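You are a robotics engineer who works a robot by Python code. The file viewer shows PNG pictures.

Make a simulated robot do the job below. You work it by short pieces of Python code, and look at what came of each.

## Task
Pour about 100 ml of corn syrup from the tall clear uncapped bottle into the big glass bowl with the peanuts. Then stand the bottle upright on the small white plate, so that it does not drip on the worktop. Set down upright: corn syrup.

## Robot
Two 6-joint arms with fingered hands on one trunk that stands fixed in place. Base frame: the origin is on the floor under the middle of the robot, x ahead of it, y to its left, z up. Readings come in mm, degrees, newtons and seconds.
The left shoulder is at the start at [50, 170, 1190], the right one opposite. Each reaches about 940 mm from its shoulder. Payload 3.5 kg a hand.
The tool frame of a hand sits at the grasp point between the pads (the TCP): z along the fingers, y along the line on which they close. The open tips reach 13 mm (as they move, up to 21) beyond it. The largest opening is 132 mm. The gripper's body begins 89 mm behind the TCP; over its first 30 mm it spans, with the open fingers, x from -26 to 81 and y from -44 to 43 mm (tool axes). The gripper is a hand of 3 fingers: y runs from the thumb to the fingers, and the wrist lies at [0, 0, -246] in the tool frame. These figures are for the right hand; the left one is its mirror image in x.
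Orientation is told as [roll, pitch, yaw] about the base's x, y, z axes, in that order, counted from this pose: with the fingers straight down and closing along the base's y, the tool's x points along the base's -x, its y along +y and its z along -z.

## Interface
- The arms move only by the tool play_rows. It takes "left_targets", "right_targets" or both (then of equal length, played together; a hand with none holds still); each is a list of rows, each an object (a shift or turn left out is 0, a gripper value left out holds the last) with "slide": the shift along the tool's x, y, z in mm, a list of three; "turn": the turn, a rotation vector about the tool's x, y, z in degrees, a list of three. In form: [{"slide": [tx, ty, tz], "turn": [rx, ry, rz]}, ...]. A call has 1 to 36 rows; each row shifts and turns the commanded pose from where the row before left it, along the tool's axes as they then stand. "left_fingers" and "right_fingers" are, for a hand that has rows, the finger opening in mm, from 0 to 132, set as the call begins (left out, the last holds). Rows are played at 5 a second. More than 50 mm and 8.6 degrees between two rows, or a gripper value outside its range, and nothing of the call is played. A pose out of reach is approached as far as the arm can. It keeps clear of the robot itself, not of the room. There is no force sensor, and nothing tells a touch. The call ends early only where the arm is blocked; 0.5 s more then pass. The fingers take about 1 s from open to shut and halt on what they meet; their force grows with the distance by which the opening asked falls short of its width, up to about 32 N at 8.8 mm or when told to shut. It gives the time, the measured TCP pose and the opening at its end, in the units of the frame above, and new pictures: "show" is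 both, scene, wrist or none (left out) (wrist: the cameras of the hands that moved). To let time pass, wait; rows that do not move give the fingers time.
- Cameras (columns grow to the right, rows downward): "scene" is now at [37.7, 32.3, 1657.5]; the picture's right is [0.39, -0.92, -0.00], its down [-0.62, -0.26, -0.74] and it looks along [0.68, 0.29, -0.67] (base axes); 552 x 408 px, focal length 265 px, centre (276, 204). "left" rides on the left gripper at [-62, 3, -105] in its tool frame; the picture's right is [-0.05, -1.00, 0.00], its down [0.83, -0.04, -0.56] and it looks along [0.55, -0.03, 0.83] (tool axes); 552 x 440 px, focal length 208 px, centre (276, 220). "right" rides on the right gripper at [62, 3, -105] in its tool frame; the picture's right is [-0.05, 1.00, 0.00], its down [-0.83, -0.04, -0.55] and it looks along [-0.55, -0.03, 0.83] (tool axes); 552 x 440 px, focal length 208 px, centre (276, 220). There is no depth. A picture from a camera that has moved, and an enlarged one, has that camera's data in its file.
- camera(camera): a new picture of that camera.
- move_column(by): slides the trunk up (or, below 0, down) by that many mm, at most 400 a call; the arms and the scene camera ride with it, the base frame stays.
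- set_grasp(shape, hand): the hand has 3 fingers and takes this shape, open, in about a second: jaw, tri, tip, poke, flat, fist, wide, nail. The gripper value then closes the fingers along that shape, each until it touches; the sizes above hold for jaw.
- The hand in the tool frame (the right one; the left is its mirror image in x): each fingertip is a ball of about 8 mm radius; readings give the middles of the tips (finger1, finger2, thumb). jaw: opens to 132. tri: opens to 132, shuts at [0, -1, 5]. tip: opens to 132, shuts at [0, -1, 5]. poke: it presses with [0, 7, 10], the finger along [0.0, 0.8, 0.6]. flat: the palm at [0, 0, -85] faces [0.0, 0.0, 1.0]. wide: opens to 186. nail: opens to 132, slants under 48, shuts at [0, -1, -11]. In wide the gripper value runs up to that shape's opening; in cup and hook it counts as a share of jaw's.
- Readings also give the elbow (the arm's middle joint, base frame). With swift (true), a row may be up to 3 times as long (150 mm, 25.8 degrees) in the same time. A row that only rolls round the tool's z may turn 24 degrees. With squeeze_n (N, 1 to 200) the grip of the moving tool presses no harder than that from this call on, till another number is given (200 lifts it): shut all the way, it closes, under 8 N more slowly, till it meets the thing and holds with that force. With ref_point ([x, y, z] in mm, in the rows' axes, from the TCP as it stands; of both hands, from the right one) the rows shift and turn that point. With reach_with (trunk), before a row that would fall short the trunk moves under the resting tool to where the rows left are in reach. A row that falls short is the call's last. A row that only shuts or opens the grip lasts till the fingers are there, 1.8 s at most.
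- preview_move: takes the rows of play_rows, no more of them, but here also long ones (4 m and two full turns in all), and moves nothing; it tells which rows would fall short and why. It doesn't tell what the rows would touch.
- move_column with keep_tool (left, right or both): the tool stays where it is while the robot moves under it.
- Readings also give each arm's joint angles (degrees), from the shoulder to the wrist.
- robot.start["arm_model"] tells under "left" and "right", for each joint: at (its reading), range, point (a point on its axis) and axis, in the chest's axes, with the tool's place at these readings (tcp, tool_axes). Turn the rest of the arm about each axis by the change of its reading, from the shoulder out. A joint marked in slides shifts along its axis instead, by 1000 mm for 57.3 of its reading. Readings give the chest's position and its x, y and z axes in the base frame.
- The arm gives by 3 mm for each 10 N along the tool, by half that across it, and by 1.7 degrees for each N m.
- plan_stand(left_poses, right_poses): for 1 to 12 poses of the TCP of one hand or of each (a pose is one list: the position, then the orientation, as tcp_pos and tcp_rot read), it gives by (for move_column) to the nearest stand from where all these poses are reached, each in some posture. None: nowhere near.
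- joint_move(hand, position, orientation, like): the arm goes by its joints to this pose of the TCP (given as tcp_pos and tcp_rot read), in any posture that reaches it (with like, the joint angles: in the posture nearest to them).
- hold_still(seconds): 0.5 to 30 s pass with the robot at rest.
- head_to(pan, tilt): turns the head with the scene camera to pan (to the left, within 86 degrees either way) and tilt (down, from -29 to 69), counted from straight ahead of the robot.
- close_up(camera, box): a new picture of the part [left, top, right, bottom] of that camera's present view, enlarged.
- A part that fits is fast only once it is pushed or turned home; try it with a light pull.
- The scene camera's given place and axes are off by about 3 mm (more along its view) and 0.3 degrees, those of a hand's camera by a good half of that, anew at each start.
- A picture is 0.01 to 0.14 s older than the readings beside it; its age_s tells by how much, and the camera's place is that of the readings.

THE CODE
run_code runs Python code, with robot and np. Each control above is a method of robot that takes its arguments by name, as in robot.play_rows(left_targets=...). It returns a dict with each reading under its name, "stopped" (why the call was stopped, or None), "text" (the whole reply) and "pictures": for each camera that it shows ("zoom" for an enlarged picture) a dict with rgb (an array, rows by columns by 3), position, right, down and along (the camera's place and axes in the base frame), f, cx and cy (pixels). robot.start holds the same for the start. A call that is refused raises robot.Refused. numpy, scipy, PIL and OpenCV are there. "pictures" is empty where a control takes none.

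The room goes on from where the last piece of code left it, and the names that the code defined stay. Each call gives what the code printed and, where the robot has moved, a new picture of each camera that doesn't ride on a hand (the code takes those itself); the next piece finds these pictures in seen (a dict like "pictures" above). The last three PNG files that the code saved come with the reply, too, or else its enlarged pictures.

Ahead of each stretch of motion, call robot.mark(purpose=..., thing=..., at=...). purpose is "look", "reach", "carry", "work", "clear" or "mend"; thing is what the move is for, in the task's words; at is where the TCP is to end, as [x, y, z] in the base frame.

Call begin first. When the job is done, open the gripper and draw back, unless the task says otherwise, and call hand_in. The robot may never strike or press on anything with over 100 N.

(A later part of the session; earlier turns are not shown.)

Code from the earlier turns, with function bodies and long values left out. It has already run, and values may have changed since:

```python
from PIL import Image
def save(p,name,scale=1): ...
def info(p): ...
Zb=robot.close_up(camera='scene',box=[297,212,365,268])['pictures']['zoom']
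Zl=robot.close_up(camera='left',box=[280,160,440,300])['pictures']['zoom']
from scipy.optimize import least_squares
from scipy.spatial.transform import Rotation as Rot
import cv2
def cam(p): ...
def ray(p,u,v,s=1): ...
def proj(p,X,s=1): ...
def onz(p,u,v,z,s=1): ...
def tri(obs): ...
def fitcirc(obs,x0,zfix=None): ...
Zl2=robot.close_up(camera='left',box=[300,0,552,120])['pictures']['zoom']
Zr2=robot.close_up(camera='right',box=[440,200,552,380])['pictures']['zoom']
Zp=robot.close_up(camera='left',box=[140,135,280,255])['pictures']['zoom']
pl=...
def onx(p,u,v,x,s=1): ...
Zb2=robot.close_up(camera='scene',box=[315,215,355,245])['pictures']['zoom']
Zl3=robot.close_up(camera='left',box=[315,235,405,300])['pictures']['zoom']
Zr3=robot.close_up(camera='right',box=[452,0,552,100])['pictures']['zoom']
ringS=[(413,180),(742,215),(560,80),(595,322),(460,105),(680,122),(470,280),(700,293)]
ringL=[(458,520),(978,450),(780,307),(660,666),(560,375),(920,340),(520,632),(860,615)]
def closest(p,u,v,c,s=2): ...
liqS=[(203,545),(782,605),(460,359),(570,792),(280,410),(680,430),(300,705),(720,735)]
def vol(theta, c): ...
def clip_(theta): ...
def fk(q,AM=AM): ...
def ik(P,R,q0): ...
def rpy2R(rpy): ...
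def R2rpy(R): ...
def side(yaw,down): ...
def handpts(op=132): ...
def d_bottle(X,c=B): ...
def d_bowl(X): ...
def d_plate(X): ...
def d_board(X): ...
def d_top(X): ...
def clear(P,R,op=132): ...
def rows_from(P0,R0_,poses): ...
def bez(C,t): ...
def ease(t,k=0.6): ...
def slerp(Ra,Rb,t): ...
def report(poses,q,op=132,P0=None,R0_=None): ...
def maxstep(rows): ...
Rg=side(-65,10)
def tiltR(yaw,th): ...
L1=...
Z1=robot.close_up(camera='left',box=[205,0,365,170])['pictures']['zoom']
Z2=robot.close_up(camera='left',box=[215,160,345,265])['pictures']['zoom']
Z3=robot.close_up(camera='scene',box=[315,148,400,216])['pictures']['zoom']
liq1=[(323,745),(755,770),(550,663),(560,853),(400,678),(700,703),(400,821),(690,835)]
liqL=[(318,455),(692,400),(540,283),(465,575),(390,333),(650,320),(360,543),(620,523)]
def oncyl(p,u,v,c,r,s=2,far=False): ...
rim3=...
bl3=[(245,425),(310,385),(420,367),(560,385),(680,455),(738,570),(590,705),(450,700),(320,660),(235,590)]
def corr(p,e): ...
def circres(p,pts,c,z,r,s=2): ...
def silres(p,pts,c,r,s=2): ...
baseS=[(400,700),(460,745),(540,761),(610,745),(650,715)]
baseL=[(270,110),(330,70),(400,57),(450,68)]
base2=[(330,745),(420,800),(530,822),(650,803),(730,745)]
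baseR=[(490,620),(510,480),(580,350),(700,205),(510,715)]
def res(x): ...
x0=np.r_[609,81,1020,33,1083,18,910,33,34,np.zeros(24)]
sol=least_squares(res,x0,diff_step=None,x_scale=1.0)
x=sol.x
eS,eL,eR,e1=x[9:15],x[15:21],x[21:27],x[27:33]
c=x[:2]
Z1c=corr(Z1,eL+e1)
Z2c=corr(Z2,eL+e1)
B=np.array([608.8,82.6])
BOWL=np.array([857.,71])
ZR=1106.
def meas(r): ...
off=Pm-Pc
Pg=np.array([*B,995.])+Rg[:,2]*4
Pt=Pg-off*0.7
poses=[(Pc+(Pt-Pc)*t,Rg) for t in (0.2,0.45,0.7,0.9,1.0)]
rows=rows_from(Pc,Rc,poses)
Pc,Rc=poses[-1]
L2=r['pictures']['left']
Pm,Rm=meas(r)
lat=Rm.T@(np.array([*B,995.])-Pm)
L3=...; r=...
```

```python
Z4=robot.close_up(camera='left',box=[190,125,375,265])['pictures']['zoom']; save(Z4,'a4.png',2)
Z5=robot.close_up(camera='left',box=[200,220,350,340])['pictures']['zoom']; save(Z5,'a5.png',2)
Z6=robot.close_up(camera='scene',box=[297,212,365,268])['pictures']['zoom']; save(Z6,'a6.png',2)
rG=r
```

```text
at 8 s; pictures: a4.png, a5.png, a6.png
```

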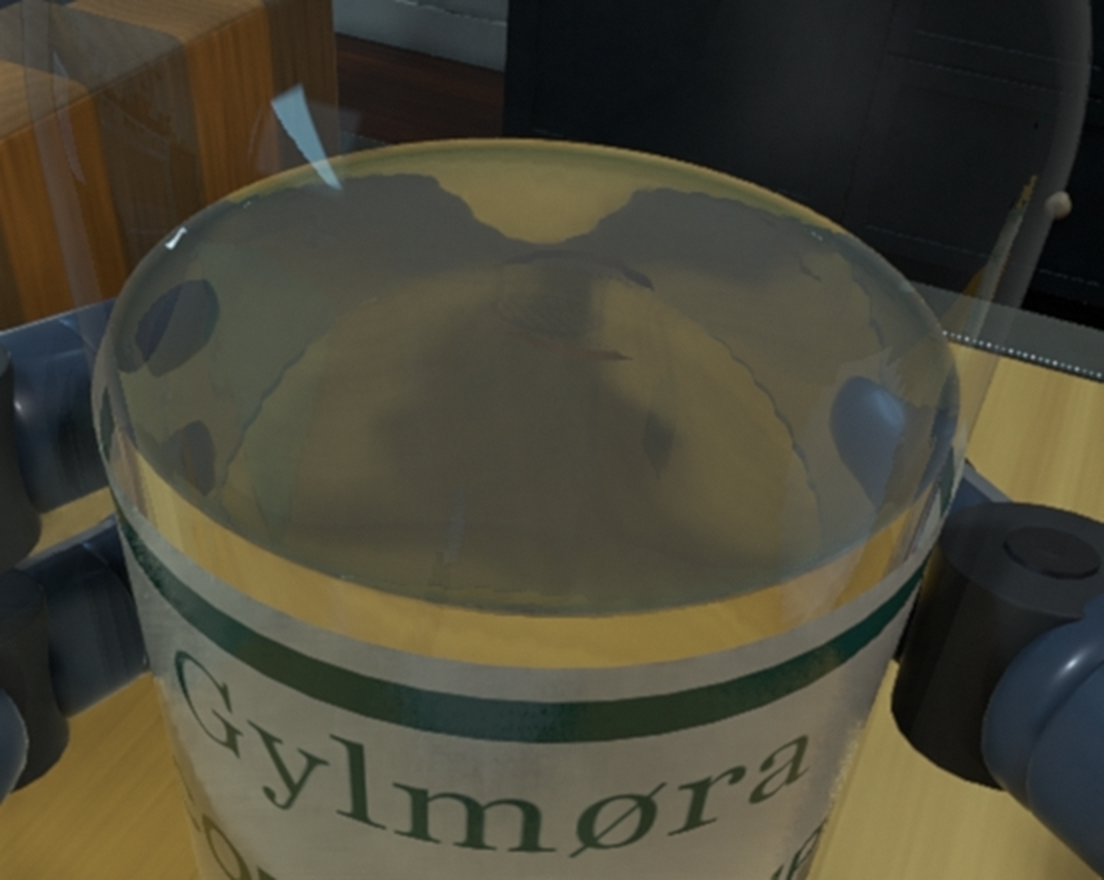

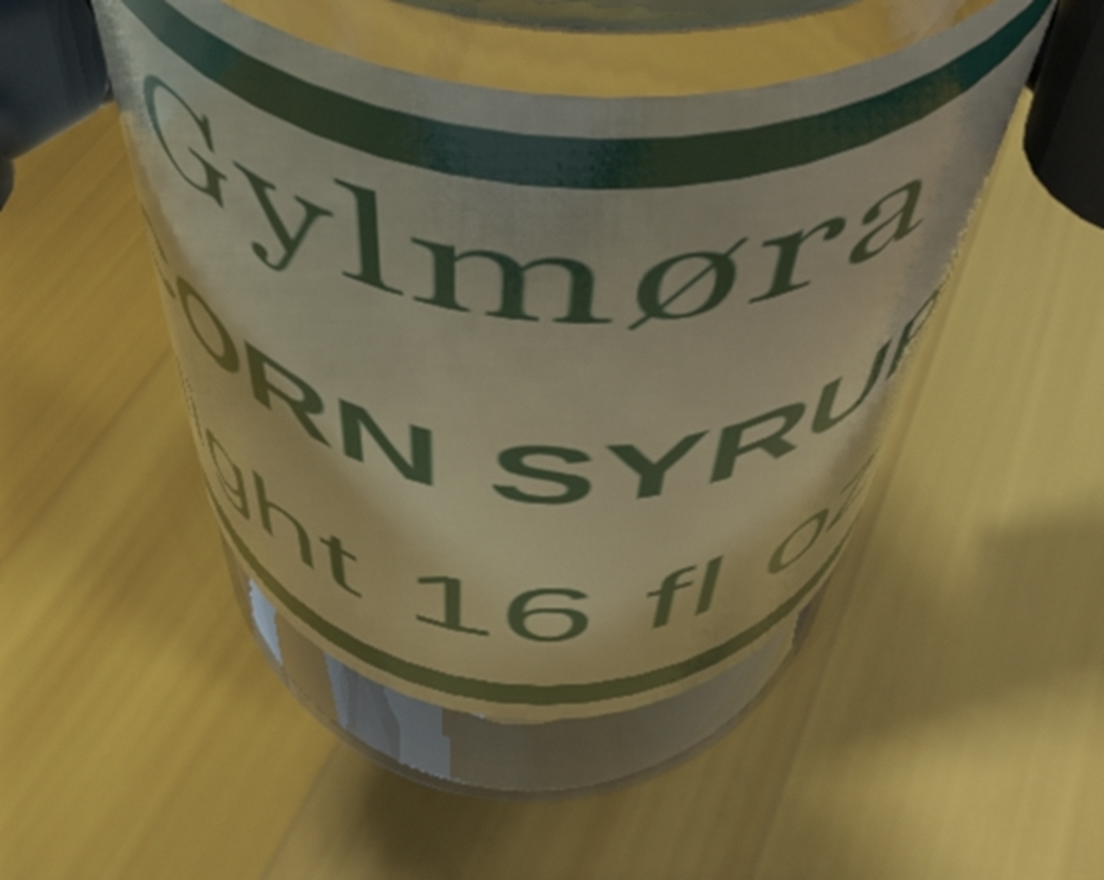

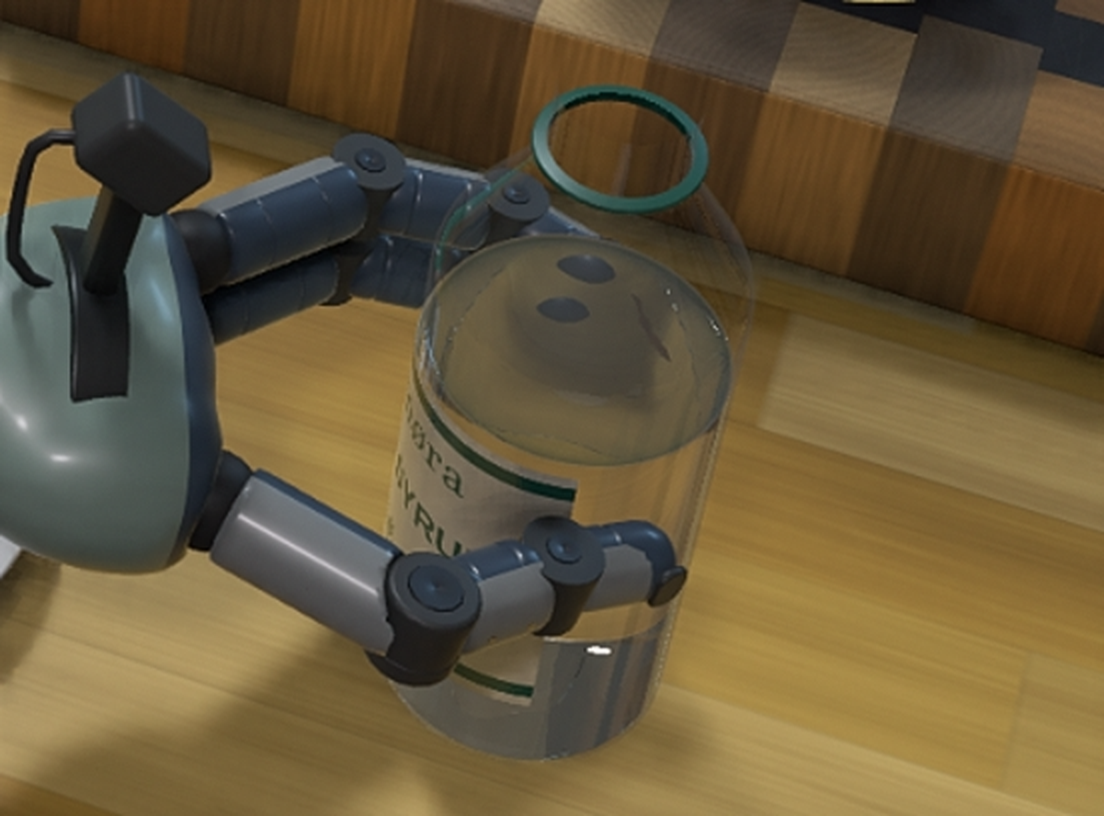

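```python
liq4=[(100,380),(140,263),(250,183),(400,145),(520,138),(700,168),(860,240),(945,340),(958,420),(900,520),(760,590),(580,617),(400,597),(240,538),(135,455)]
base5=[(290,690),(400,770),(530,802),(660,775),(770,695)]
Z4c=corr(Z4,eL+e1); Z5c=corr(Z5,eL+e1)
def res4(y):
    c=y[:2]; return np.r_[circres(Z4c,liq4,c,y[2],y[3]),circres(Z5c,base5,c,y[4],y[5]-.3),silres(Z5c,[(120,110),(200,470),(1000,150),(870,490)],c,y[5]),(y[5]-34.05)*10]
s4=least_squares(res4,[609,83,1019,32.6,915,34]); print(s4.x.round(2),s4.fun.round(2))
c4=s4.x[:2]
for nm,(u,v),rr in [('liq',(600,33),s4.x[3]),('labtop',(600,97),34.05),('g1',(600,138),34.05),('g2',(600,188),34.05),('labbot',(545,722),34.05)]: print(nm,oncyl(Z5c,u,v,c4,rr).round(1))
L3c=corr(L3,eL+e1)
for q_ in [(470,5),(450,60),(420,140),(395,210),(392,250),(400,320),(690,30),(715,120),(738,200),(745,250),(730,320)]: print(q_,closest(L3c,*q_,c4))
```

```text
[ 611.81   82.26 1019.26   32.96  917.88   34.05] [-0.26  0.12 -0.14 -0.05 -0.17  0.03 -0.02  0.3   0.2  -0.06  0.05 -0.03
  0.08  0.05 -0.18  0.29  0.28 -0.27 -0.15 -0.07 -0.1  -0.02  0.13  0.08
 -0.  ]
liq [ 597.5  112.  1019.3]
labtop [ 596.9  112.9 1015.9]
g1 [ 596.7  112.8 1012.8]
g2 [ 596.5  112.7 1008.8]
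labbot [596.4 112.6 937.2]
(470, 5) [  15.9 1074.5]
(450, 60) [  19.3 1068.8]
(420, 140) [  25.  1059.4]
(395, 210) [  30.7 1050.1]
(392, 250) [  32.4 1044.1]
(400, 320) [  33.6 1031.4]
(690, 30) [  15.4 1073.5]
(715, 120) [  21.8 1064.1]
(738, 200) [  28.5 1054.6]
(745, 250) [  32. 1048.]
(730, 320) [  33.7 1036.1]
at 8 s; pictures: none, as the robot has not moved
```

```python
Pm,Rm=meas(rG)
Ob=Rm.T@(np.array([611.8,82.3,916.0])-Pm); Ab=Rm.T@np.array([0,0,1.]); print(Ob,Ab)
HB=179.5
prof_h=np.array([0,2,120,126,129,132.5,139,144,148.5,153,158,161,HB]); prof_ro=np.array([33,34,34,33.6,32.6,31.5,28.3,24.9,22,19,15.9,15,14.8]); prof_r=prof_ro-1.0
hs=np.arange(1.25,HB,0.5); rs=np.interp(hs,prof_h,prof_r)
def clip_(theta): t=np.radians(theta); return HB*np.cos(t)-13.8*np.sin(t)
H0=1019.3-916.0; V0=vol(0,H0); print('V0',V0,vol(0,HB))
for th in range(74,92,1): print(th,[round(V0-vol(th,clip_(th)+h)) for h in (0,2,4,6,8,10)])
def bottle_pts(P,R):
    A=R@Ab; O=P+R@Ob; u=np.cross(A,R[:,2]); u/=np.linalg.norm(u); v=np.cross(A,u)
    hh=np.r_[np.linspace(0,120,13),130,140,150,160,170,HB]; rr=np.interp(hh,prof_h,prof_ro); an=np.linspace(0,2*np.pi,16,endpoint=False)
    return np.array([O+A*h+r_*(np.cos(a)*u+np.sin(a)*v) for h,r_ in zip(hh,rr) for a in an])
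def lip(P,R):
    A=R@Ab; d=np.array([0,0,-1.])+A*A[2]; n=np.linalg.norm(d)
    return P+R@Ob+A*HB+(d/n*14.8 if n>1e-3 else 0)
def tilt(R): return np.degrees(np.arccos((R@Ab)[2]))
def d_bowl(X):
    dx=X[:,0]-BOWL[0];dy=X[:,1]-BOWL[1]; r=np.hypot(dx,dy)
    zz=np.linspace(970,ZR,40); rr=np.interp(zz,[970,1000,ZR],[75,92,104])
    d=np.min(np.hypot(r[:,None]-rr,X[:,2][:,None]-zz),1)
    sp=np.array([[760,149,ZR-3],[775,140,ZR-15],[790,152,ZR],[768,122,ZR],[975,-18,ZR-5],[955,-3,ZR]])
    return np.minimum(d,np.min(np.linalg.norm(X[:,None]-sp,axis=2),1)-6)
def clear2(P,R):
    H=handpts(58); X=H[:,:3]@R.T+P; Y=bottle_pts(P,R)
    return {n:(int(np.min(f(X)-H[:,3])),int(np.min(f(Y)))) for n,f in dict(bowl=d_bowl,plate=d_plate,board=d_board,top=d_top).items()}
def report2(poses,q):
    for i,(P,R) in enumerate(poses):
        q,e=ik(P,R,q); print(i,P.round(0),round(tilt(R),1),'lip',lip(P,R).round(0),q[[0,1,3,4,5,6]].round(0),round(e,1),clear2(P,R))
    return q
YP=-22.
dP=np.array([np.sin(np.radians(YP)),-np.cos(np.radians(YP)),0])
LIP=np.r_[BOWL,1162.]-dP*22
def pourpose(th,L=None,yaw=YP):
    R=tiltR(yaw,th)@side(yaw,10); L=LIP if L is None else L
    return L-lip(np.zeros(3),R),R
Pe,Re=pourpose(70,LIP+[0,0,12])
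def sm(t): t=np.clip(t,0,1); return 3*t*t-2*t**3
N=24; poses=[]
for i in range(1,N+1):
    t=ease(i/N,0.8)
    yaw=-65+(YP+65)*sm((t-0.08)/0.8); th=70*np.clip((t-0.25)/0.75,0,1)**1.25
    poses.append((bez([Pc,Pc+[0,0,150],[690,200,1240],Pe+[-50,25,35],Pe],t),tiltR(yaw,th)@side(yaw,10)))
q=report2(poses,np.array(rG['left_joint angles']))
rows=rows_from(Pc,Rc,poses); print(maxstep(rows)); print(robot.preview_move(left_targets=rows)['text'])
```

```text
[75.82390944  2.32272571  9.9734499 ] [-9.84503180e-01 -9.18213835e-04 -1.75364322e-01]
V0 349.9365962535166 505.02809190912126
74 [-32, -48, -62, -76, -88, -100]
75 [-20, -36, -52, -66, -80, -93]
76 [-5, -23, -40, -56, -71, -85]
77 [10, -8, -26, -44, -60, -75]
78 [27, 7, -11, -30, -47, -64]
79 [43, 24, 5, -14, -33, -51]
80 [61, 41, 21, 2, -17, -36]
81 [78, 58, 38, 18, -1, -20]
82 [96, 76, 56, 36, 16, -4]
83 [114, 94, 73, 53, 33, 13]
84 [132, 112, 91, 71, 50, 30]
85 [150, 130, 109, 89, 68, 47]
86 [167, 147, 127, 107, 86, 65]
87 [185, 165, 145, 125, 104, 83]
88 [202, 183, 163, 142, 122, 101]
89 [219, 200, 180, 160, 140, 119]
90 [235, 217, 197, 178, 157, 137]
91 [251, 233, 214, 195, 175, 155]
0 [ 612.   80. 1001.] 0.1 lip [ 600.   93. 1104.] [ 16.  73.   5.  83. -78. -16.] 0.0 {'bowl': (105, 113), 'plate': (34, 79), 'board': (66, 78), 'top': (59, 9)}
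1 [ 612.   80. 1012.] 0.1 lip [ 601.   93. 1116.] [ 16.  74.   4.  83. -79. -14.] 0.0 {'bowl': (104, 111), 'plate': (46, 79), 'board': (69, 78), 'top': (71, 20)}
2 [ 613.   82. 1028.] 0.1 lip [ 602.   95. 1131.] [ 16.  76.   4.  82. -79. -12.] 0.0 {'bowl': (101, 109), 'plate': (61, 79), 'board': (74, 77), 'top': (86, 36)}
3 [ 616.   85. 1046.] 0.1 lip [ 604.   98. 1149.] [ 16.  78.   4.  82. -79. -10.] 0.0 {'bowl': (97, 104), 'plate': (79, 81), 'board': (82, 74), 'top': (104, 54)}
4 [ 620.   90. 1066.] 0.1 lip [ 608.  103. 1169.] [ 17.  80.   4.  81. -80.  -8.] 0.0 {'bowl': (87, 100), 'plate': (99, 87), 'board': (93, 72), 'top': (124, 74)}
5 [ 626.   97. 1087.] 0.1 lip [ 614.  110. 1190.] [ 17.  83.   4.  81. -79.  -5.] 0.0 {'bowl': (79, 95), 'plate': (120, 96), 'board': (106, 73), 'top': (145, 94)}
6 [ 635.  106. 1108.] 0.1 lip [ 623.  118. 1211.] [ 18.  85.   4.  81. -78.  -3.] 0.0 {'bowl': (74, 87), 'plate': (141, 109), 'board': (120, 77), 'top': (166, 115)}
7 [ 647.  116. 1127.] 1.0 lip [ 632.  113. 1230.] [ 18.  88.   4.  80. -76.  -1.] 0.0 {'bowl': (66, 76), 'plate': (161, 123), 'board': (134, 85), 'top': (185, 135)}
8 [ 661.  128. 1145.] 4.2 lip [ 642.  120. 1247.] [ 18.  90.   4.  80. -73.  -1.] 0.0 {'bowl': (58, 57), 'plate': (178, 137), 'board': (150, 96), 'top': (203, 151)}
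9 [ 679.  140. 1160.] 8.2 lip [ 655.  126. 1261.] [ 18.  91.   4.  79. -68.  -3.] 0.0 {'bowl': (56, 35), 'plate': (194, 151), 'board': (165, 108), 'top': (218, 165)}
10 [ 699.  152. 1172.] 12.8 lip [ 671.  131. 1270.] [ 18.  93.   5.  78. -63.  -5.] 0.0 {'bowl': (62, 14), 'plate': (205, 164), 'board': (180, 116), 'top': (230, 175)}
11 [ 721.  164. 1181.] 17.8 lip [ 689.  134. 1276.] [ 17.  94.   5.  76. -57.  -7.] 0.0 {'bowl': (73, 6), 'plate': (214, 176), 'board': (182, 121), 'top': (238, 183)}
12 [ 744.  173. 1187.] 23.1 lip [ 710.  134. 1277.] [ 16.  94.   5.  75. -50. -10.] 0.0 {'bowl': (60, 16), 'plate': (218, 187), 'board': (182, 126), 'top': (242, 188)}
13 [ 768.  181. 1189.] 28.6 lip [ 732.  133. 1273.] [ 14.  94.   6.  73. -44. -14.] 0.0 {'bowl': (51, 26), 'plate': (219, 199), 'board': (177, 128), 'top': (239, 191)}
14 [ 792.  187. 1188.] 34.2 lip [ 756.  130. 1266.] [ 12.  94.   6.  72. -38. -18.] 0.0 {'bowl': (43, 28), 'plate': (218, 212), 'board': (171, 129), 'top': (234, 192)}
15 [ 815.  191. 1185.] 39.7 lip [ 778.  125. 1257.] [ 11.  93.   7.  71. -32. -22.] 0.0 {'bowl': (35, 32), 'plate': (216, 225), 'board': (164, 128), 'top': (227, 191)}
16 [ 836.  193. 1181.] 45.1 lip [ 799.  120. 1245.] [ 10.  92.   8.  71. -28. -27.] 0.0 {'bowl': (25, 33), 'plate': (212, 238), 'board': (156, 127), 'top': (218, 189)}
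17 [ 854.  194. 1175.] 50.3 lip [ 817.  115. 1232.] [  9.  91.   9.  72. -25. -33.] 0.0 {'bowl': (19, 33), 'plate': (204, 250), 'board': (147, 124), 'top': (209, 187)}
18 [ 870.  193. 1170.] 55.1 lip [ 832.  109. 1218.] [  8.  90.  10.  74. -23. -40.] 0.0 {'bowl': (10, 31), 'plate': (196, 261), 'board': (137, 122), 'top': (200, 185)}
19 [ 883.  191. 1164.] 59.4 lip [ 844.  104. 1206.] [  7.  90.  10.  77. -21. -48.] 0.0 {'bowl': (2, 28), 'plate': (187, 271), 'board': (129, 120), 'top': (192, 183)}
20 [ 892.  189. 1159.] 63.2 lip [ 852.  100. 1194.] [  7.  89.  11.  80. -20. -54.] 0.0 {'bowl': (-3, 24), 'plate': (180, 279), 'board': (122, 119), 'top': (185, 182)}
21 [ 899.  187. 1155.] 66.3 lip [ 859.   96. 1185.] [  7.  88.  11.  83. -20. -60.] 0.0 {'bowl': (-9, 21), 'plate': (174, 285), 'board': (116, 118), 'top': (179, 181)}
22 [ 904.  185. 1152.] 68.6 lip [ 863.   93. 1178.] [  6.  88.  11.  85. -19. -65.] 0.0 {'bowl': (-12, 18), 'plate': (170, 289), 'board': (112, 117), 'top': (175, 180)}
23 [ 907.  184. 1151.] 70.1 lip [ 865.   91. 1174.] [  6.  88.  11.  86. -19. -67.] 0.0 {'bowl': (-12, 16), 'plate': (167, 291), 'board': (110, 117), 'top': (172, 180)}
(np.float64(26.30825281161788), np.float64(7.028764342329312))
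every row is in reach
left fingertips at the last pose, as now bent (base frame): [[913.0, 182.0, 1190.0], [918.0, 204.0, 1183.0], [905.0, 169.0, 1117.0]]
at 8 s; pictures: scene
```

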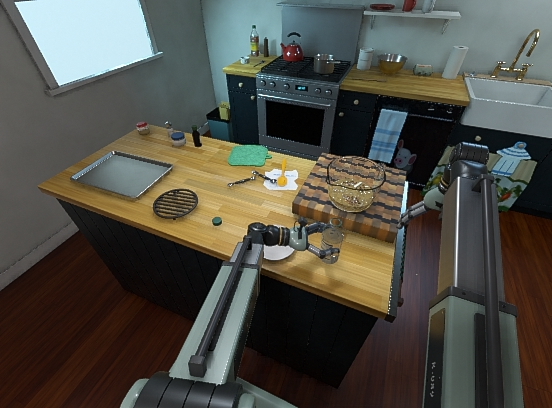

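```python
LIP=np.r_[BOWL,1176.]-dP*36
for th in (70,76,80,84,88,92): 
    P,R=pourpose(th); print(th,P.round(),clear2(P,R))
Pe,Re=pourpose(72,LIP+[0,0,10])
N=24; poses=[]
for i in range(1,N+1):
    t=ease(i/N,0.8)
    yaw=-65+(YP+65)*sm((t-0.08)/0.8); th=72*np.clip((t-0.25)/0.75,0,1)**1.25
    poses.append((bez([Pc,Pc+[0,0,150],[665,230,1265],Pe+[-50,30,35],Pe],t),tiltR(yaw,th)@side(yaw,10)))
q=report2(poses,np.array(rG['left_joint angles']))
rows=rows_from(Pc,Rc,poses); print(maxstep(rows)); print(robot.preview_move(left_targets=rows)['text'])
```

```text
70 [ 912.  197. 1153.] {'bowl': (0, 23), 'plate': (169, 295), 'board': (112, 119), 'top': (174, 182)}
76 [ 912.  199. 1163.] {'bowl': (8, 32), 'plate': (175, 304), 'board': (120, 137), 'top': (183, 199)}
80 [ 913.  199. 1171.] {'bowl': (14, 38), 'plate': (180, 309), 'board': (126, 149), 'top': (188, 211)}
84 [ 913.  199. 1178.] {'bowl': (21, 43), 'plate': (184, 314), 'board': (132, 161), 'top': (194, 223)}
88 [ 913.  199. 1185.] {'bowl': (27, 48), 'plate': (188, 317), 'board': (138, 173), 'top': (201, 235)}
92 [ 912.  198. 1192.] {'bowl': (33, 53), 'plate': (192, 320), 'board': (144, 180), 'top': (207, 243)}
0 [ 612.   80. 1001.] 0.1 lip [ 600.   93. 1104.] [ 16.  73.   5.  83. -78. -16.] 0.0 {'bowl': (105, 113), 'plate': (34, 79), 'board': (66, 78), 'top': (59, 9)}
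1 [ 612.   80. 1013.] 0.1 lip [ 601.   94. 1116.] [ 16.  74.   4.  83. -79. -14.] 0.0 {'bowl': (104, 111), 'plate': (46, 78), 'board': (69, 78), 'top': (71, 20)}
2 [ 613.   82. 1028.] 0.1 lip [ 602.   96. 1131.] [ 16.  76.   4.  82. -79. -12.] 0.0 {'bowl': (101, 109), 'plate': (62, 78), 'board': (75, 77), 'top': (86, 36)}
3 [ 615.   86. 1047.] 0.1 lip [ 603.   99. 1150.] [ 16.  78.   4.  82. -80. -10.] 0.0 {'bowl': (97, 105), 'plate': (80, 80), 'board': (84, 75), 'top': (105, 55)}
4 [ 618.   92. 1068.] 0.1 lip [ 606.  106. 1171.] [ 17.  81.   4.  81. -80.  -8.] 0.0 {'bowl': (89, 102), 'plate': (101, 86), 'board': (96, 74), 'top': (126, 76)}
5 [ 623.  101. 1090.] 0.1 lip [ 611.  114. 1193.] [ 18.  83.   4.  81. -80.  -5.] 0.0 {'bowl': (82, 98), 'plate': (124, 96), 'board': (110, 77), 'top': (148, 98)}
6 [ 631.  112. 1113.] 0.1 lip [ 618.  124. 1216.] [ 18.  86.   4.  81. -79.  -2.] 0.0 {'bowl': (79, 92), 'plate': (146, 109), 'board': (126, 84), 'top': (171, 120)}
7 [ 641.  125. 1134.] 1.0 lip [ 626.  122. 1237.] [ 19.  88.   4.  80. -78.  -0.] 0.0 {'bowl': (72, 80), 'plate': (168, 125), 'board': (143, 94), 'top': (192, 141)}
8 [ 654.  139. 1154.] 4.3 lip [ 636.  131. 1256.] [ 20.  91.   4.  79. -74.  -1.] 0.0 {'bowl': (68, 63), 'plate': (187, 142), 'board': (160, 107), 'top': (212, 160)}
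9 [ 671.  153. 1171.] 8.4 lip [ 647.  139. 1271.] [ 20.  93.   4.  78. -70.  -2.] 0.0 {'bowl': (72, 43), 'plate': (204, 158), 'board': (177, 120), 'top': (229, 175)}
10 [ 691.  167. 1185.] 13.1 lip [ 662.  146. 1283.] [ 20.  94.   4.  77. -65.  -4.] 0.0 {'bowl': (82, 30), 'plate': (218, 171), 'board': (193, 130), 'top': (243, 188)}
11 [ 713.  180. 1195.] 18.3 lip [ 681.  150. 1289.] [ 19.  95.   5.  76. -59.  -7.] 0.0 {'bowl': (88, 27), 'plate': (228, 184), 'board': (197, 136), 'top': (252, 197)}
12 [ 737.  191. 1202.] 23.7 lip [ 702.  151. 1291.] [ 18.  96.   5.  74. -53. -10.] 0.0 {'bowl': (77, 38), 'plate': (234, 196), 'board': (198, 141), 'top': (257, 204)}
13 [ 763.  200. 1205.] 29.4 lip [ 726.  151. 1289.] [ 16.  96.   6.  72. -46. -13.] 0.0 {'bowl': (70, 51), 'plate': (235, 209), 'board': (192, 145), 'top': (255, 208)}
14 [ 788.  206. 1205.] 35.1 lip [ 751.  147. 1282.] [ 14.  95.   6.  71. -40. -17.] 0.0 {'bowl': (64, 54), 'plate': (234, 222), 'board': (187, 146), 'top': (250, 209)}
15 [ 813.  210. 1202.] 40.8 lip [ 776.  143. 1272.] [ 13.  95.   7.  70. -35. -22.] 0.0 {'bowl': (56, 58), 'plate': (231, 236), 'board': (180, 146), 'top': (243, 208)}
16 [ 836.  212. 1197.] 46.4 lip [ 798.  137. 1259.] [ 11.  94.   8.  69. -30. -27.] 0.0 {'bowl': (47, 59), 'plate': (228, 250), 'board': (172, 144), 'top': (234, 207)}
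17 [ 856.  211. 1192.] 51.7 lip [ 818.  131. 1246.] [ 10.  93.   9.  70. -27. -33.] 0.0 {'bowl': (38, 58), 'plate': (220, 263), 'board': (162, 142), 'top': (225, 204)}
18 [ 873.  209. 1186.] 56.7 lip [ 835.  125. 1232.] [  9.  92.  10.  72. -24. -40.] 0.0 {'bowl': (29, 54), 'plate': (211, 275), 'board': (153, 140), 'top': (215, 202)}
19 [ 887.  207. 1180.] 61.1 lip [ 847.  119. 1219.] [  9.  91.  11.  75. -23. -47.] 0.0 {'bowl': (21, 50), 'plate': (202, 285), 'board': (144, 138), 'top': (207, 200)}
20 [ 897.  204. 1175.] 65.0 lip [ 857.  114. 1207.] [  8.  90.  11.  78. -22. -54.] 0.0 {'bowl': (14, 45), 'plate': (195, 293), 'board': (137, 136), 'top': (199, 199)}
21 [ 905.  201. 1171.] 68.2 lip [ 864.  110. 1198.] [  8.  90.  11.  80. -21. -59.] 0.0 {'bowl': (10, 41), 'plate': (188, 299), 'board': (131, 135), 'top': (194, 198)}
22 [ 909.  199. 1168.] 70.6 lip [ 868.  106. 1190.] [  8.  89.  12.  82. -20. -64.] 0.0 {'bowl': (8, 38), 'plate': (184, 302), 'board': (127, 135), 'top': (190, 198)}
23 [ 912.  198. 1166.] 72.1 lip [ 870.  104. 1186.] [  7.  89.  12.  84. -20. -67.] 0.0 {'bowl': (6, 35), 'plate': (181, 304), 'board': (124, 135), 'top': (187, 198)}
(np.float64(27.991032438979452), np.float64(7.143751632720724))
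every row is in reach
left fingertips at the last pose, as now bent (base frame): [[918.0, 194.0, 1206.0], [923.0, 217.0, 1199.0], [911.0, 184.0, 1132.0]]
at 8 s; pictures: scene
```

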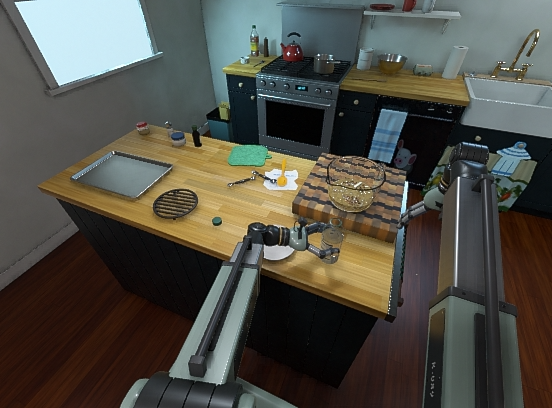

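```python
PP=np.array([912.,198.,1183.])
def pourpose(th,P=None): return (PP.copy() if P is None else P),tiltR(YP,th)@side(YP,10)
for th in (50,60,72,76,82,88,92): 
    P,R=pourpose(th); print(th,lip(P,R).round(),clear2(P,R))
Pe,Re=pourpose(72)
N=24; poses=[]
for i in range(1,N+1):
    t=ease(i/N,0.8)
    yaw=-65+(YP+65)*sm((t-0.08)/0.8); th=72*np.clip((t-0.25)/0.75,0,1)**1.25
    poses.append((bez([Pc,Pc+[0,0,150],[665,230,1265],Pe+[-50,30,20],Pe],t),tiltR(yaw,th)@side(yaw,10)))
mc=min(min(clear2(P,R)['bowl']) for P,R in poses); print(mc)
rows=rows_from(Pc,Rc,poses)
if mc>=18:
    robot.mark(purpose='carry',thing='corn syrup bottle',at=Pe.round().tolist())
    r=robot.play_rows(left_targets=rows,show='wrist'); Pc,Rc=poses[-1]; print(r['text'])
    L4=r['pictures']['left']; save(L4,'l4.png',2); r4=r
    Z7=robot.close_up(camera='scene',box=[295,125,400,215])['pictures']['zoom']; save(Z7,'a7.png',2)
    Pm,Rm=meas(r); print(tilt(Rm),lip(Pm,Rm))
```

```text
50 [ 876.  119. 1240.] {'bowl': (27, 49), 'plate': (212, 298), 'board': (154, 132), 'top': (217, 195)}
60 [ 873.  111. 1224.] {'bowl': (21, 52), 'plate': (206, 306), 'board': (148, 140), 'top': (210, 202)}
72 [ 870.  105. 1203.] {'bowl': (19, 52), 'plate': (198, 315), 'board': (141, 152), 'top': (204, 214)}
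76 [ 870.  104. 1196.] {'bowl': (20, 51), 'plate': (195, 317), 'board': (139, 156), 'top': (202, 219)}
82 [ 870.  103. 1185.] {'bowl': (22, 49), 'plate': (191, 317), 'board': (137, 163), 'top': (200, 226)}
88 [ 870.  103. 1174.] {'bowl': (25, 46), 'plate': (186, 316), 'board': (136, 171), 'top': (199, 233)}
92 [ 870.  104. 1167.] {'bowl': (28, 44), 'plate': (183, 314), 'board': (135, 171), 'top': (198, 234)}
19
time_s: 14.3
left_tcp_pos: [911.3, 196.6, 1183.7]
left_tcp_rot: [86.6, -17.8, -101.6]
left_opening: 56.5
left_shape: jaw
left_fingertips: [[-12.3, 36.3, 5.1], [11.5, 37.2, 5.4], [0.5, -37.0, 3.9]]
left_joint angles: [7.4, 90.8, 0.0, 11.8, 78.5, -20.4, -61.1]
left_elbow: [569.6, 236.2, 1198.1]
right_tcp_pos: [682.6, -170.6, 1078.5]
right_tcp_rot: [-0.1, 0.1, 0.0]
right_opening: 131.7
right_shape: jaw
right_fingertips: [[12.4, 74.0, 5.3], [-12.1, 74.8, 5.3], [0.1, -74.9, 3.9]]
right_joint angles: [0.0, 102.2, 0.0, 13.0, 0.0, -102.2, -90.0]
right_elbow: [586.0, -167.9, 1307.9]
left joints allow a turn about the tool's z of: [110.0, -230.0]
trunk travel left (down, up): [-675.0, 35.0]
chest position: [1.3, 0.5, 1189.4]
chest axes: [[1.0, 0.0, -0.0009], [0.0, 1.0, -0.0002], [0.0009, 0.0002, 1.0]]
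head pan, tilt: [22.7, 42.1]
71.94151453715172 [ 869.55710137  103.56792452 1203.73727563]
at 14 s; pictures: scene, l4.png, a7.png
```

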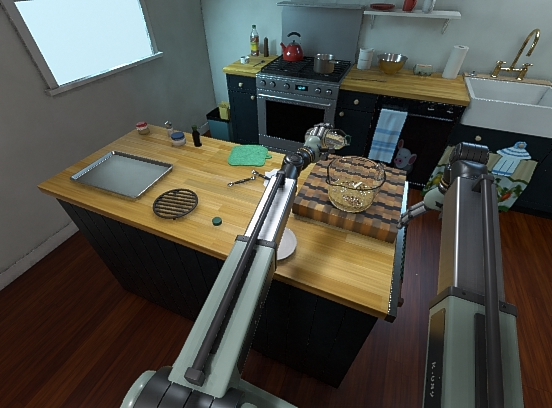

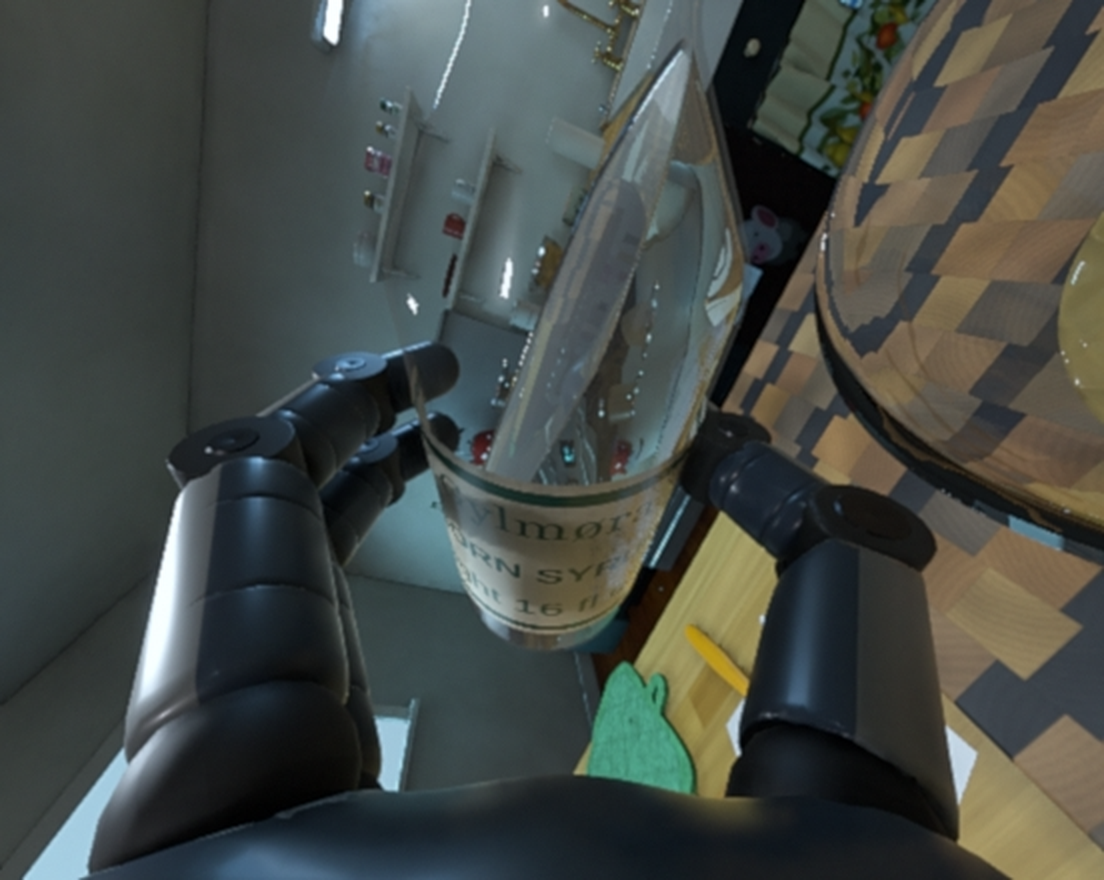

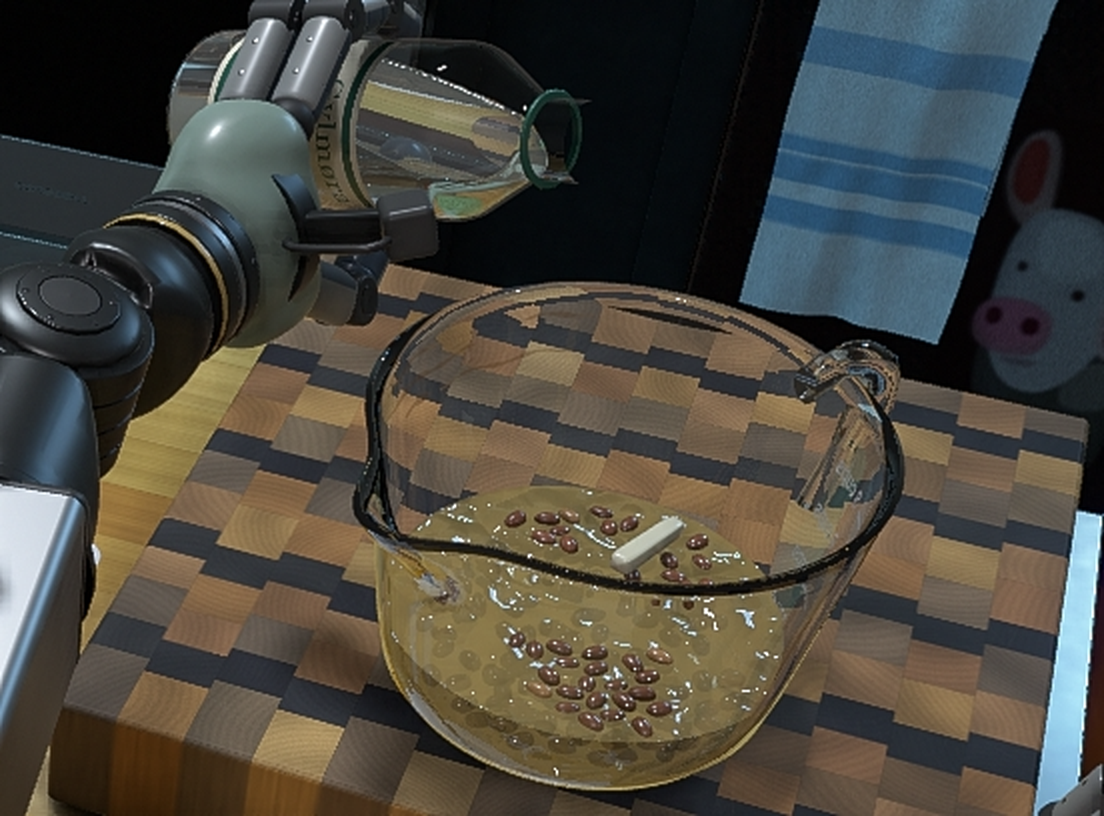

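```python
Z8=robot.close_up(camera='left',box=[190,0,390,250])['pictures']['zoom']; save(Z8,'a8.png',2)
Z9=robot.close_up(camera='left',box=[200,220,350,340])['pictures']['zoom']; save(Z9,'a9.png',2)
Z10=robot.close_up(camera='scene',box=[303,122,359,156])['pictures']['zoom']; save(Z10,'a10.png',2)
```

```text
at 14 s; pictures: a8.png, a9.png, a10.png
```

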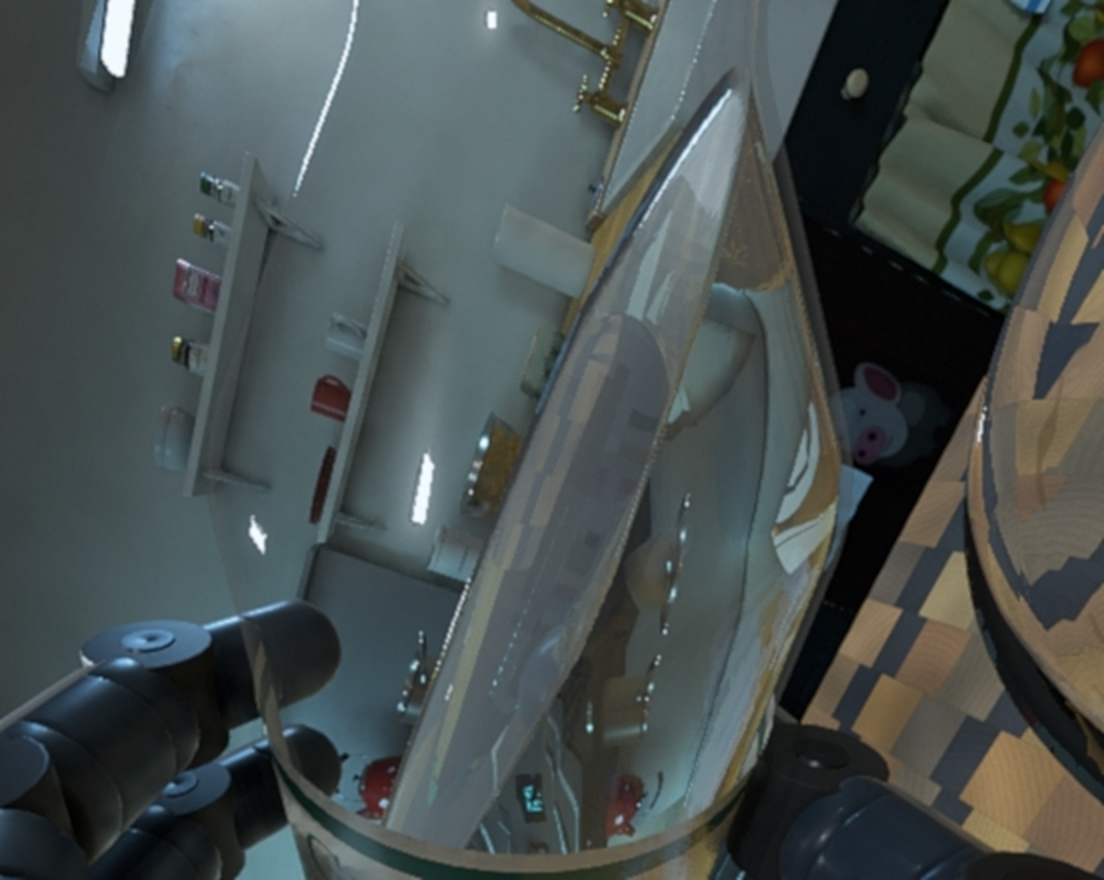

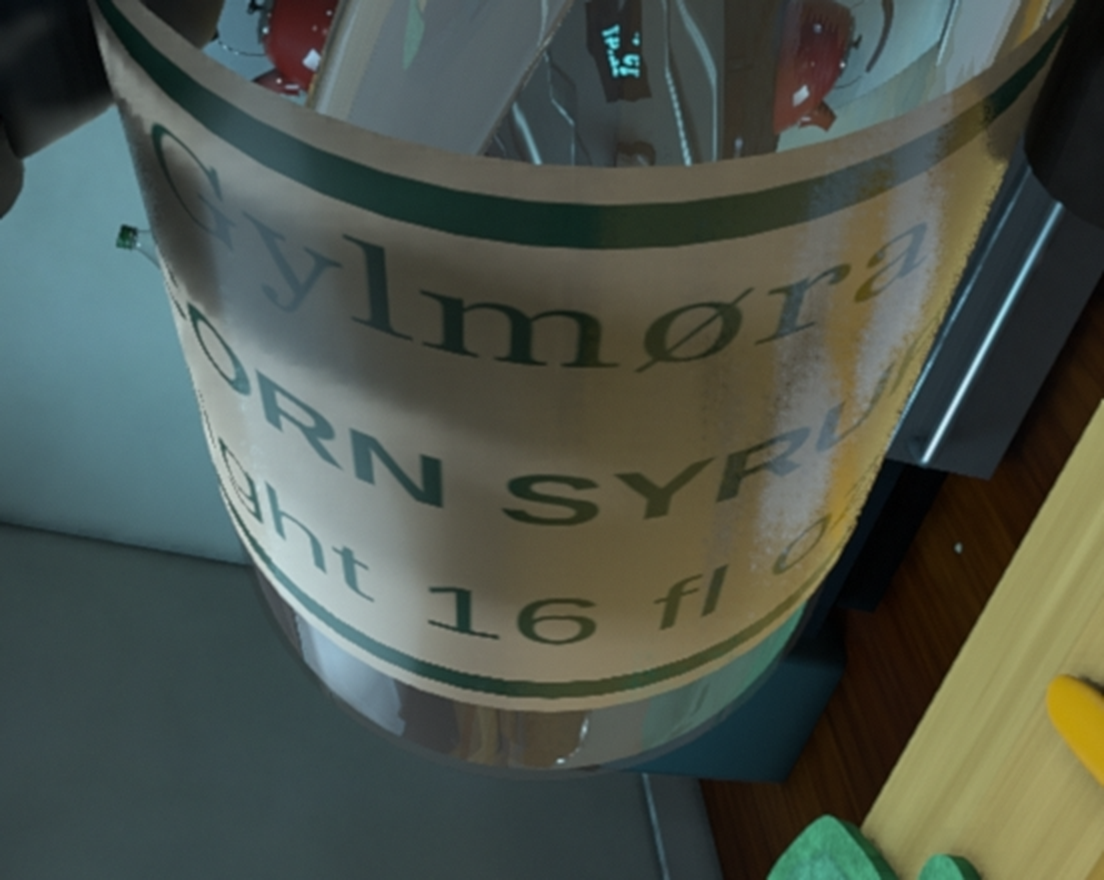

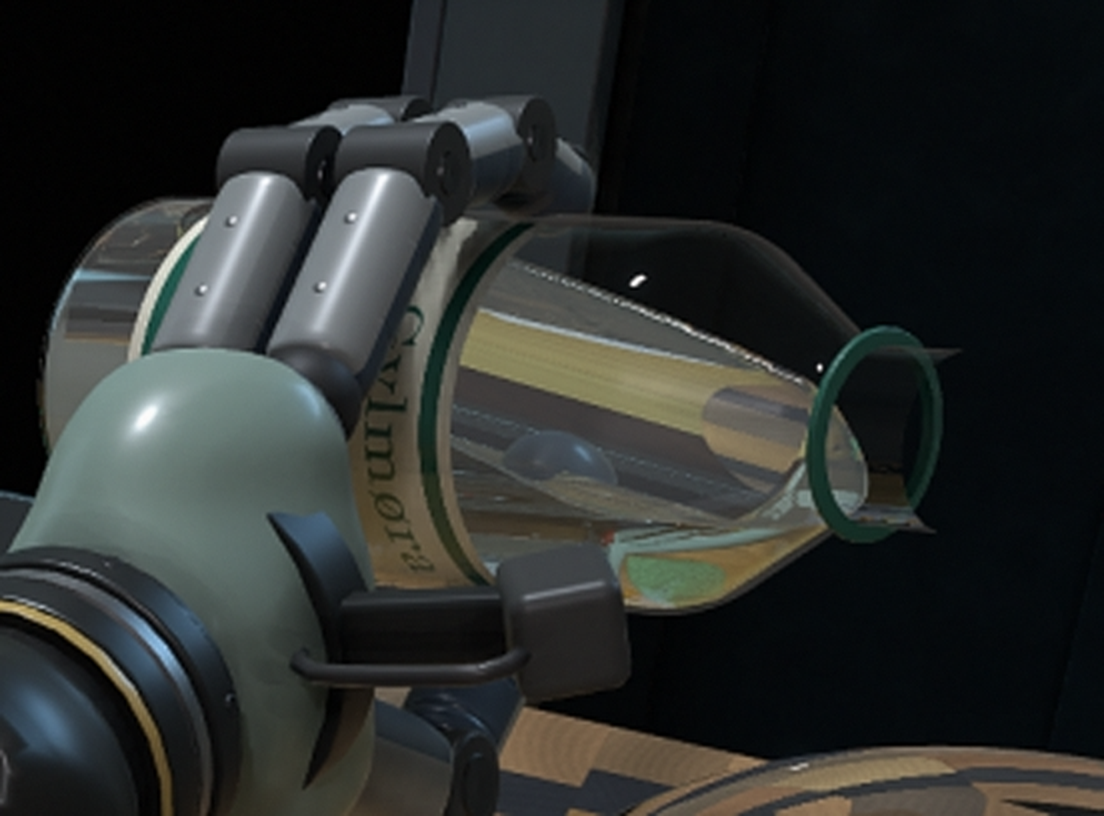

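```python
fe=[((630,329),(638,373)),((745,240),(751,288)),((611,323),(618,368)),((336,179),(344,236)),((432,486),(442,508)),((431,430),(441,460)),((650,496),(657,517)),((490,633),(499,637)),((704,613),(712,613)),((922,215),(925,258)),((150,78),(158,125)),((360,595),(372,600))]
EL=eL+e1
PmG,RmG=meas(rG)
# label points in the bottle frame (origin at base centre, axes as base frame at the grasp)
Fb=np.array([oncyl(Z5c,*a,c4,34.05)-np.r_[c4,916.0] for a,b in fe])
def fitpose(Z,pts,r,Fb=Fb,extra=None):
    Pm,Rm=meas(r); Zc=corr(Z,EL); R0b=Rm@RmG.T; O0=Pm+Rm@(RmG.T@(np.r_[c4,916.0]-PmG))
    def pose(y):
        R=R0b@Rot.from_rotvec(np.radians(y[3:])).as_matrix(); return O0+R0b@[0,0,77]+y[:3]-R@[0,0,77],R
    def rs_(y):
        O,R=pose(y); return (proj(Zc,O+Fb@R.T,2)-np.array(pts)).ravel()
    s=least_squares(rs_,np.zeros(6)); O,R=pose(s.x)
    cov=np.linalg.inv(s.jac.T@s.jac)*np.mean(s.fun**2)
    print('shift',s.x.round(2),'+-',np.sqrt(np.diag(cov)).round(2),'rms',np.sqrt(np.mean(s.fun**2)).round(2))
    return O,R
O4,R4=fitpose(Z9,[b for a,b in fe],r4)
Pm,Rm=meas(r4); print('tilt',np.degrees(np.arccos(R4[2,2])),'axis in tool',Rm.T@R4[:,2],Ab)
def surf_curve(O,A,zl):
    d=np.array([0,0,-1.])+A*A[2]; d/=np.linalg.norm(d); e=np.cross(A,d)
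    h=np.linspace(1,HB,700); r_=np.interp(h,prof_h,prof_r); u=(zl-O[2]-h*A[2])/d[2]; m=np.abs(u)<=r_
    w=np.sqrt(r_[m]**2-u[m]**2); base=O+h[m,None]*A+u[m,None]*d
    return np.r_[base+w[:,None]*e,(base-w[:,None]*e)[::-1]]
from scipy.optimize import brentq
def level_for(O,A,V): th=np.degrees(np.arccos(A[2])); return O[2]+brentq(lambda c:vol(th,c)-V,-50,200)
def overlay(Z,e,O,A,Vs,name,s=2):
    im=np.array(Image.fromarray(np.asarray(Z['rgb']).astype(np.uint8)).resize((Z['rgb'].shape[1]*s,Z['rgb'].shape[0]*s),Image.LANCZOS)); Zc=corr(Z,e)
    for V,col in zip(Vs,[(255,0,0),(0,255,0),(0,128,255),(255,255,0)]):
        for u,v in proj(Zc,surf_curve(O,A,level_for(O,A,V))[::6],s):
            if abs(u)<5000 and abs(v)<5000: cv2.circle(im,(int(round(u)),int(round(v))),1,col,-1)
    u_=np.cross(A,[1,0,0]);u_/=np.linalg.norm(u_);v_=np.cross(A,u_);an=np.linspace(0,2*np.pi,60)[:,None]
    for h,r_ in [(0,33.5),(100,34),(165,18),(HB,14.8)]:
        for u,v in proj(Zc,O+A*h+r_*(np.cos(an)*u_+np.sin(an)*v_),s):
            if abs(u)<5000 and abs(v)<5000: cv2.circle(im,(int(round(u)),int(round(v))),1,(255,0,255),-1)
    Image.fromarray(im).save(name)
overlay(Z8,EL,O4,R4[:,2],[V0,V0-30],'o8.png'); overlay(Z10,eS,O4,R4[:,2],[V0],'o10.png')
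```

```text
shift [ 0.33  4.01 -2.94 -2.81 -0.99 -0.09] +- [0.16 0.12 0.09 0.1  0.09 0.14] rms 1.41
tilt 71.69154446198642 axis in tool [-0.97411643  0.00377426 -0.22601533] [-9.84503180e-01 -9.18213835e-04 -1.75364322e-01]
at 14 s; pictures: o8.png, o10.png
```

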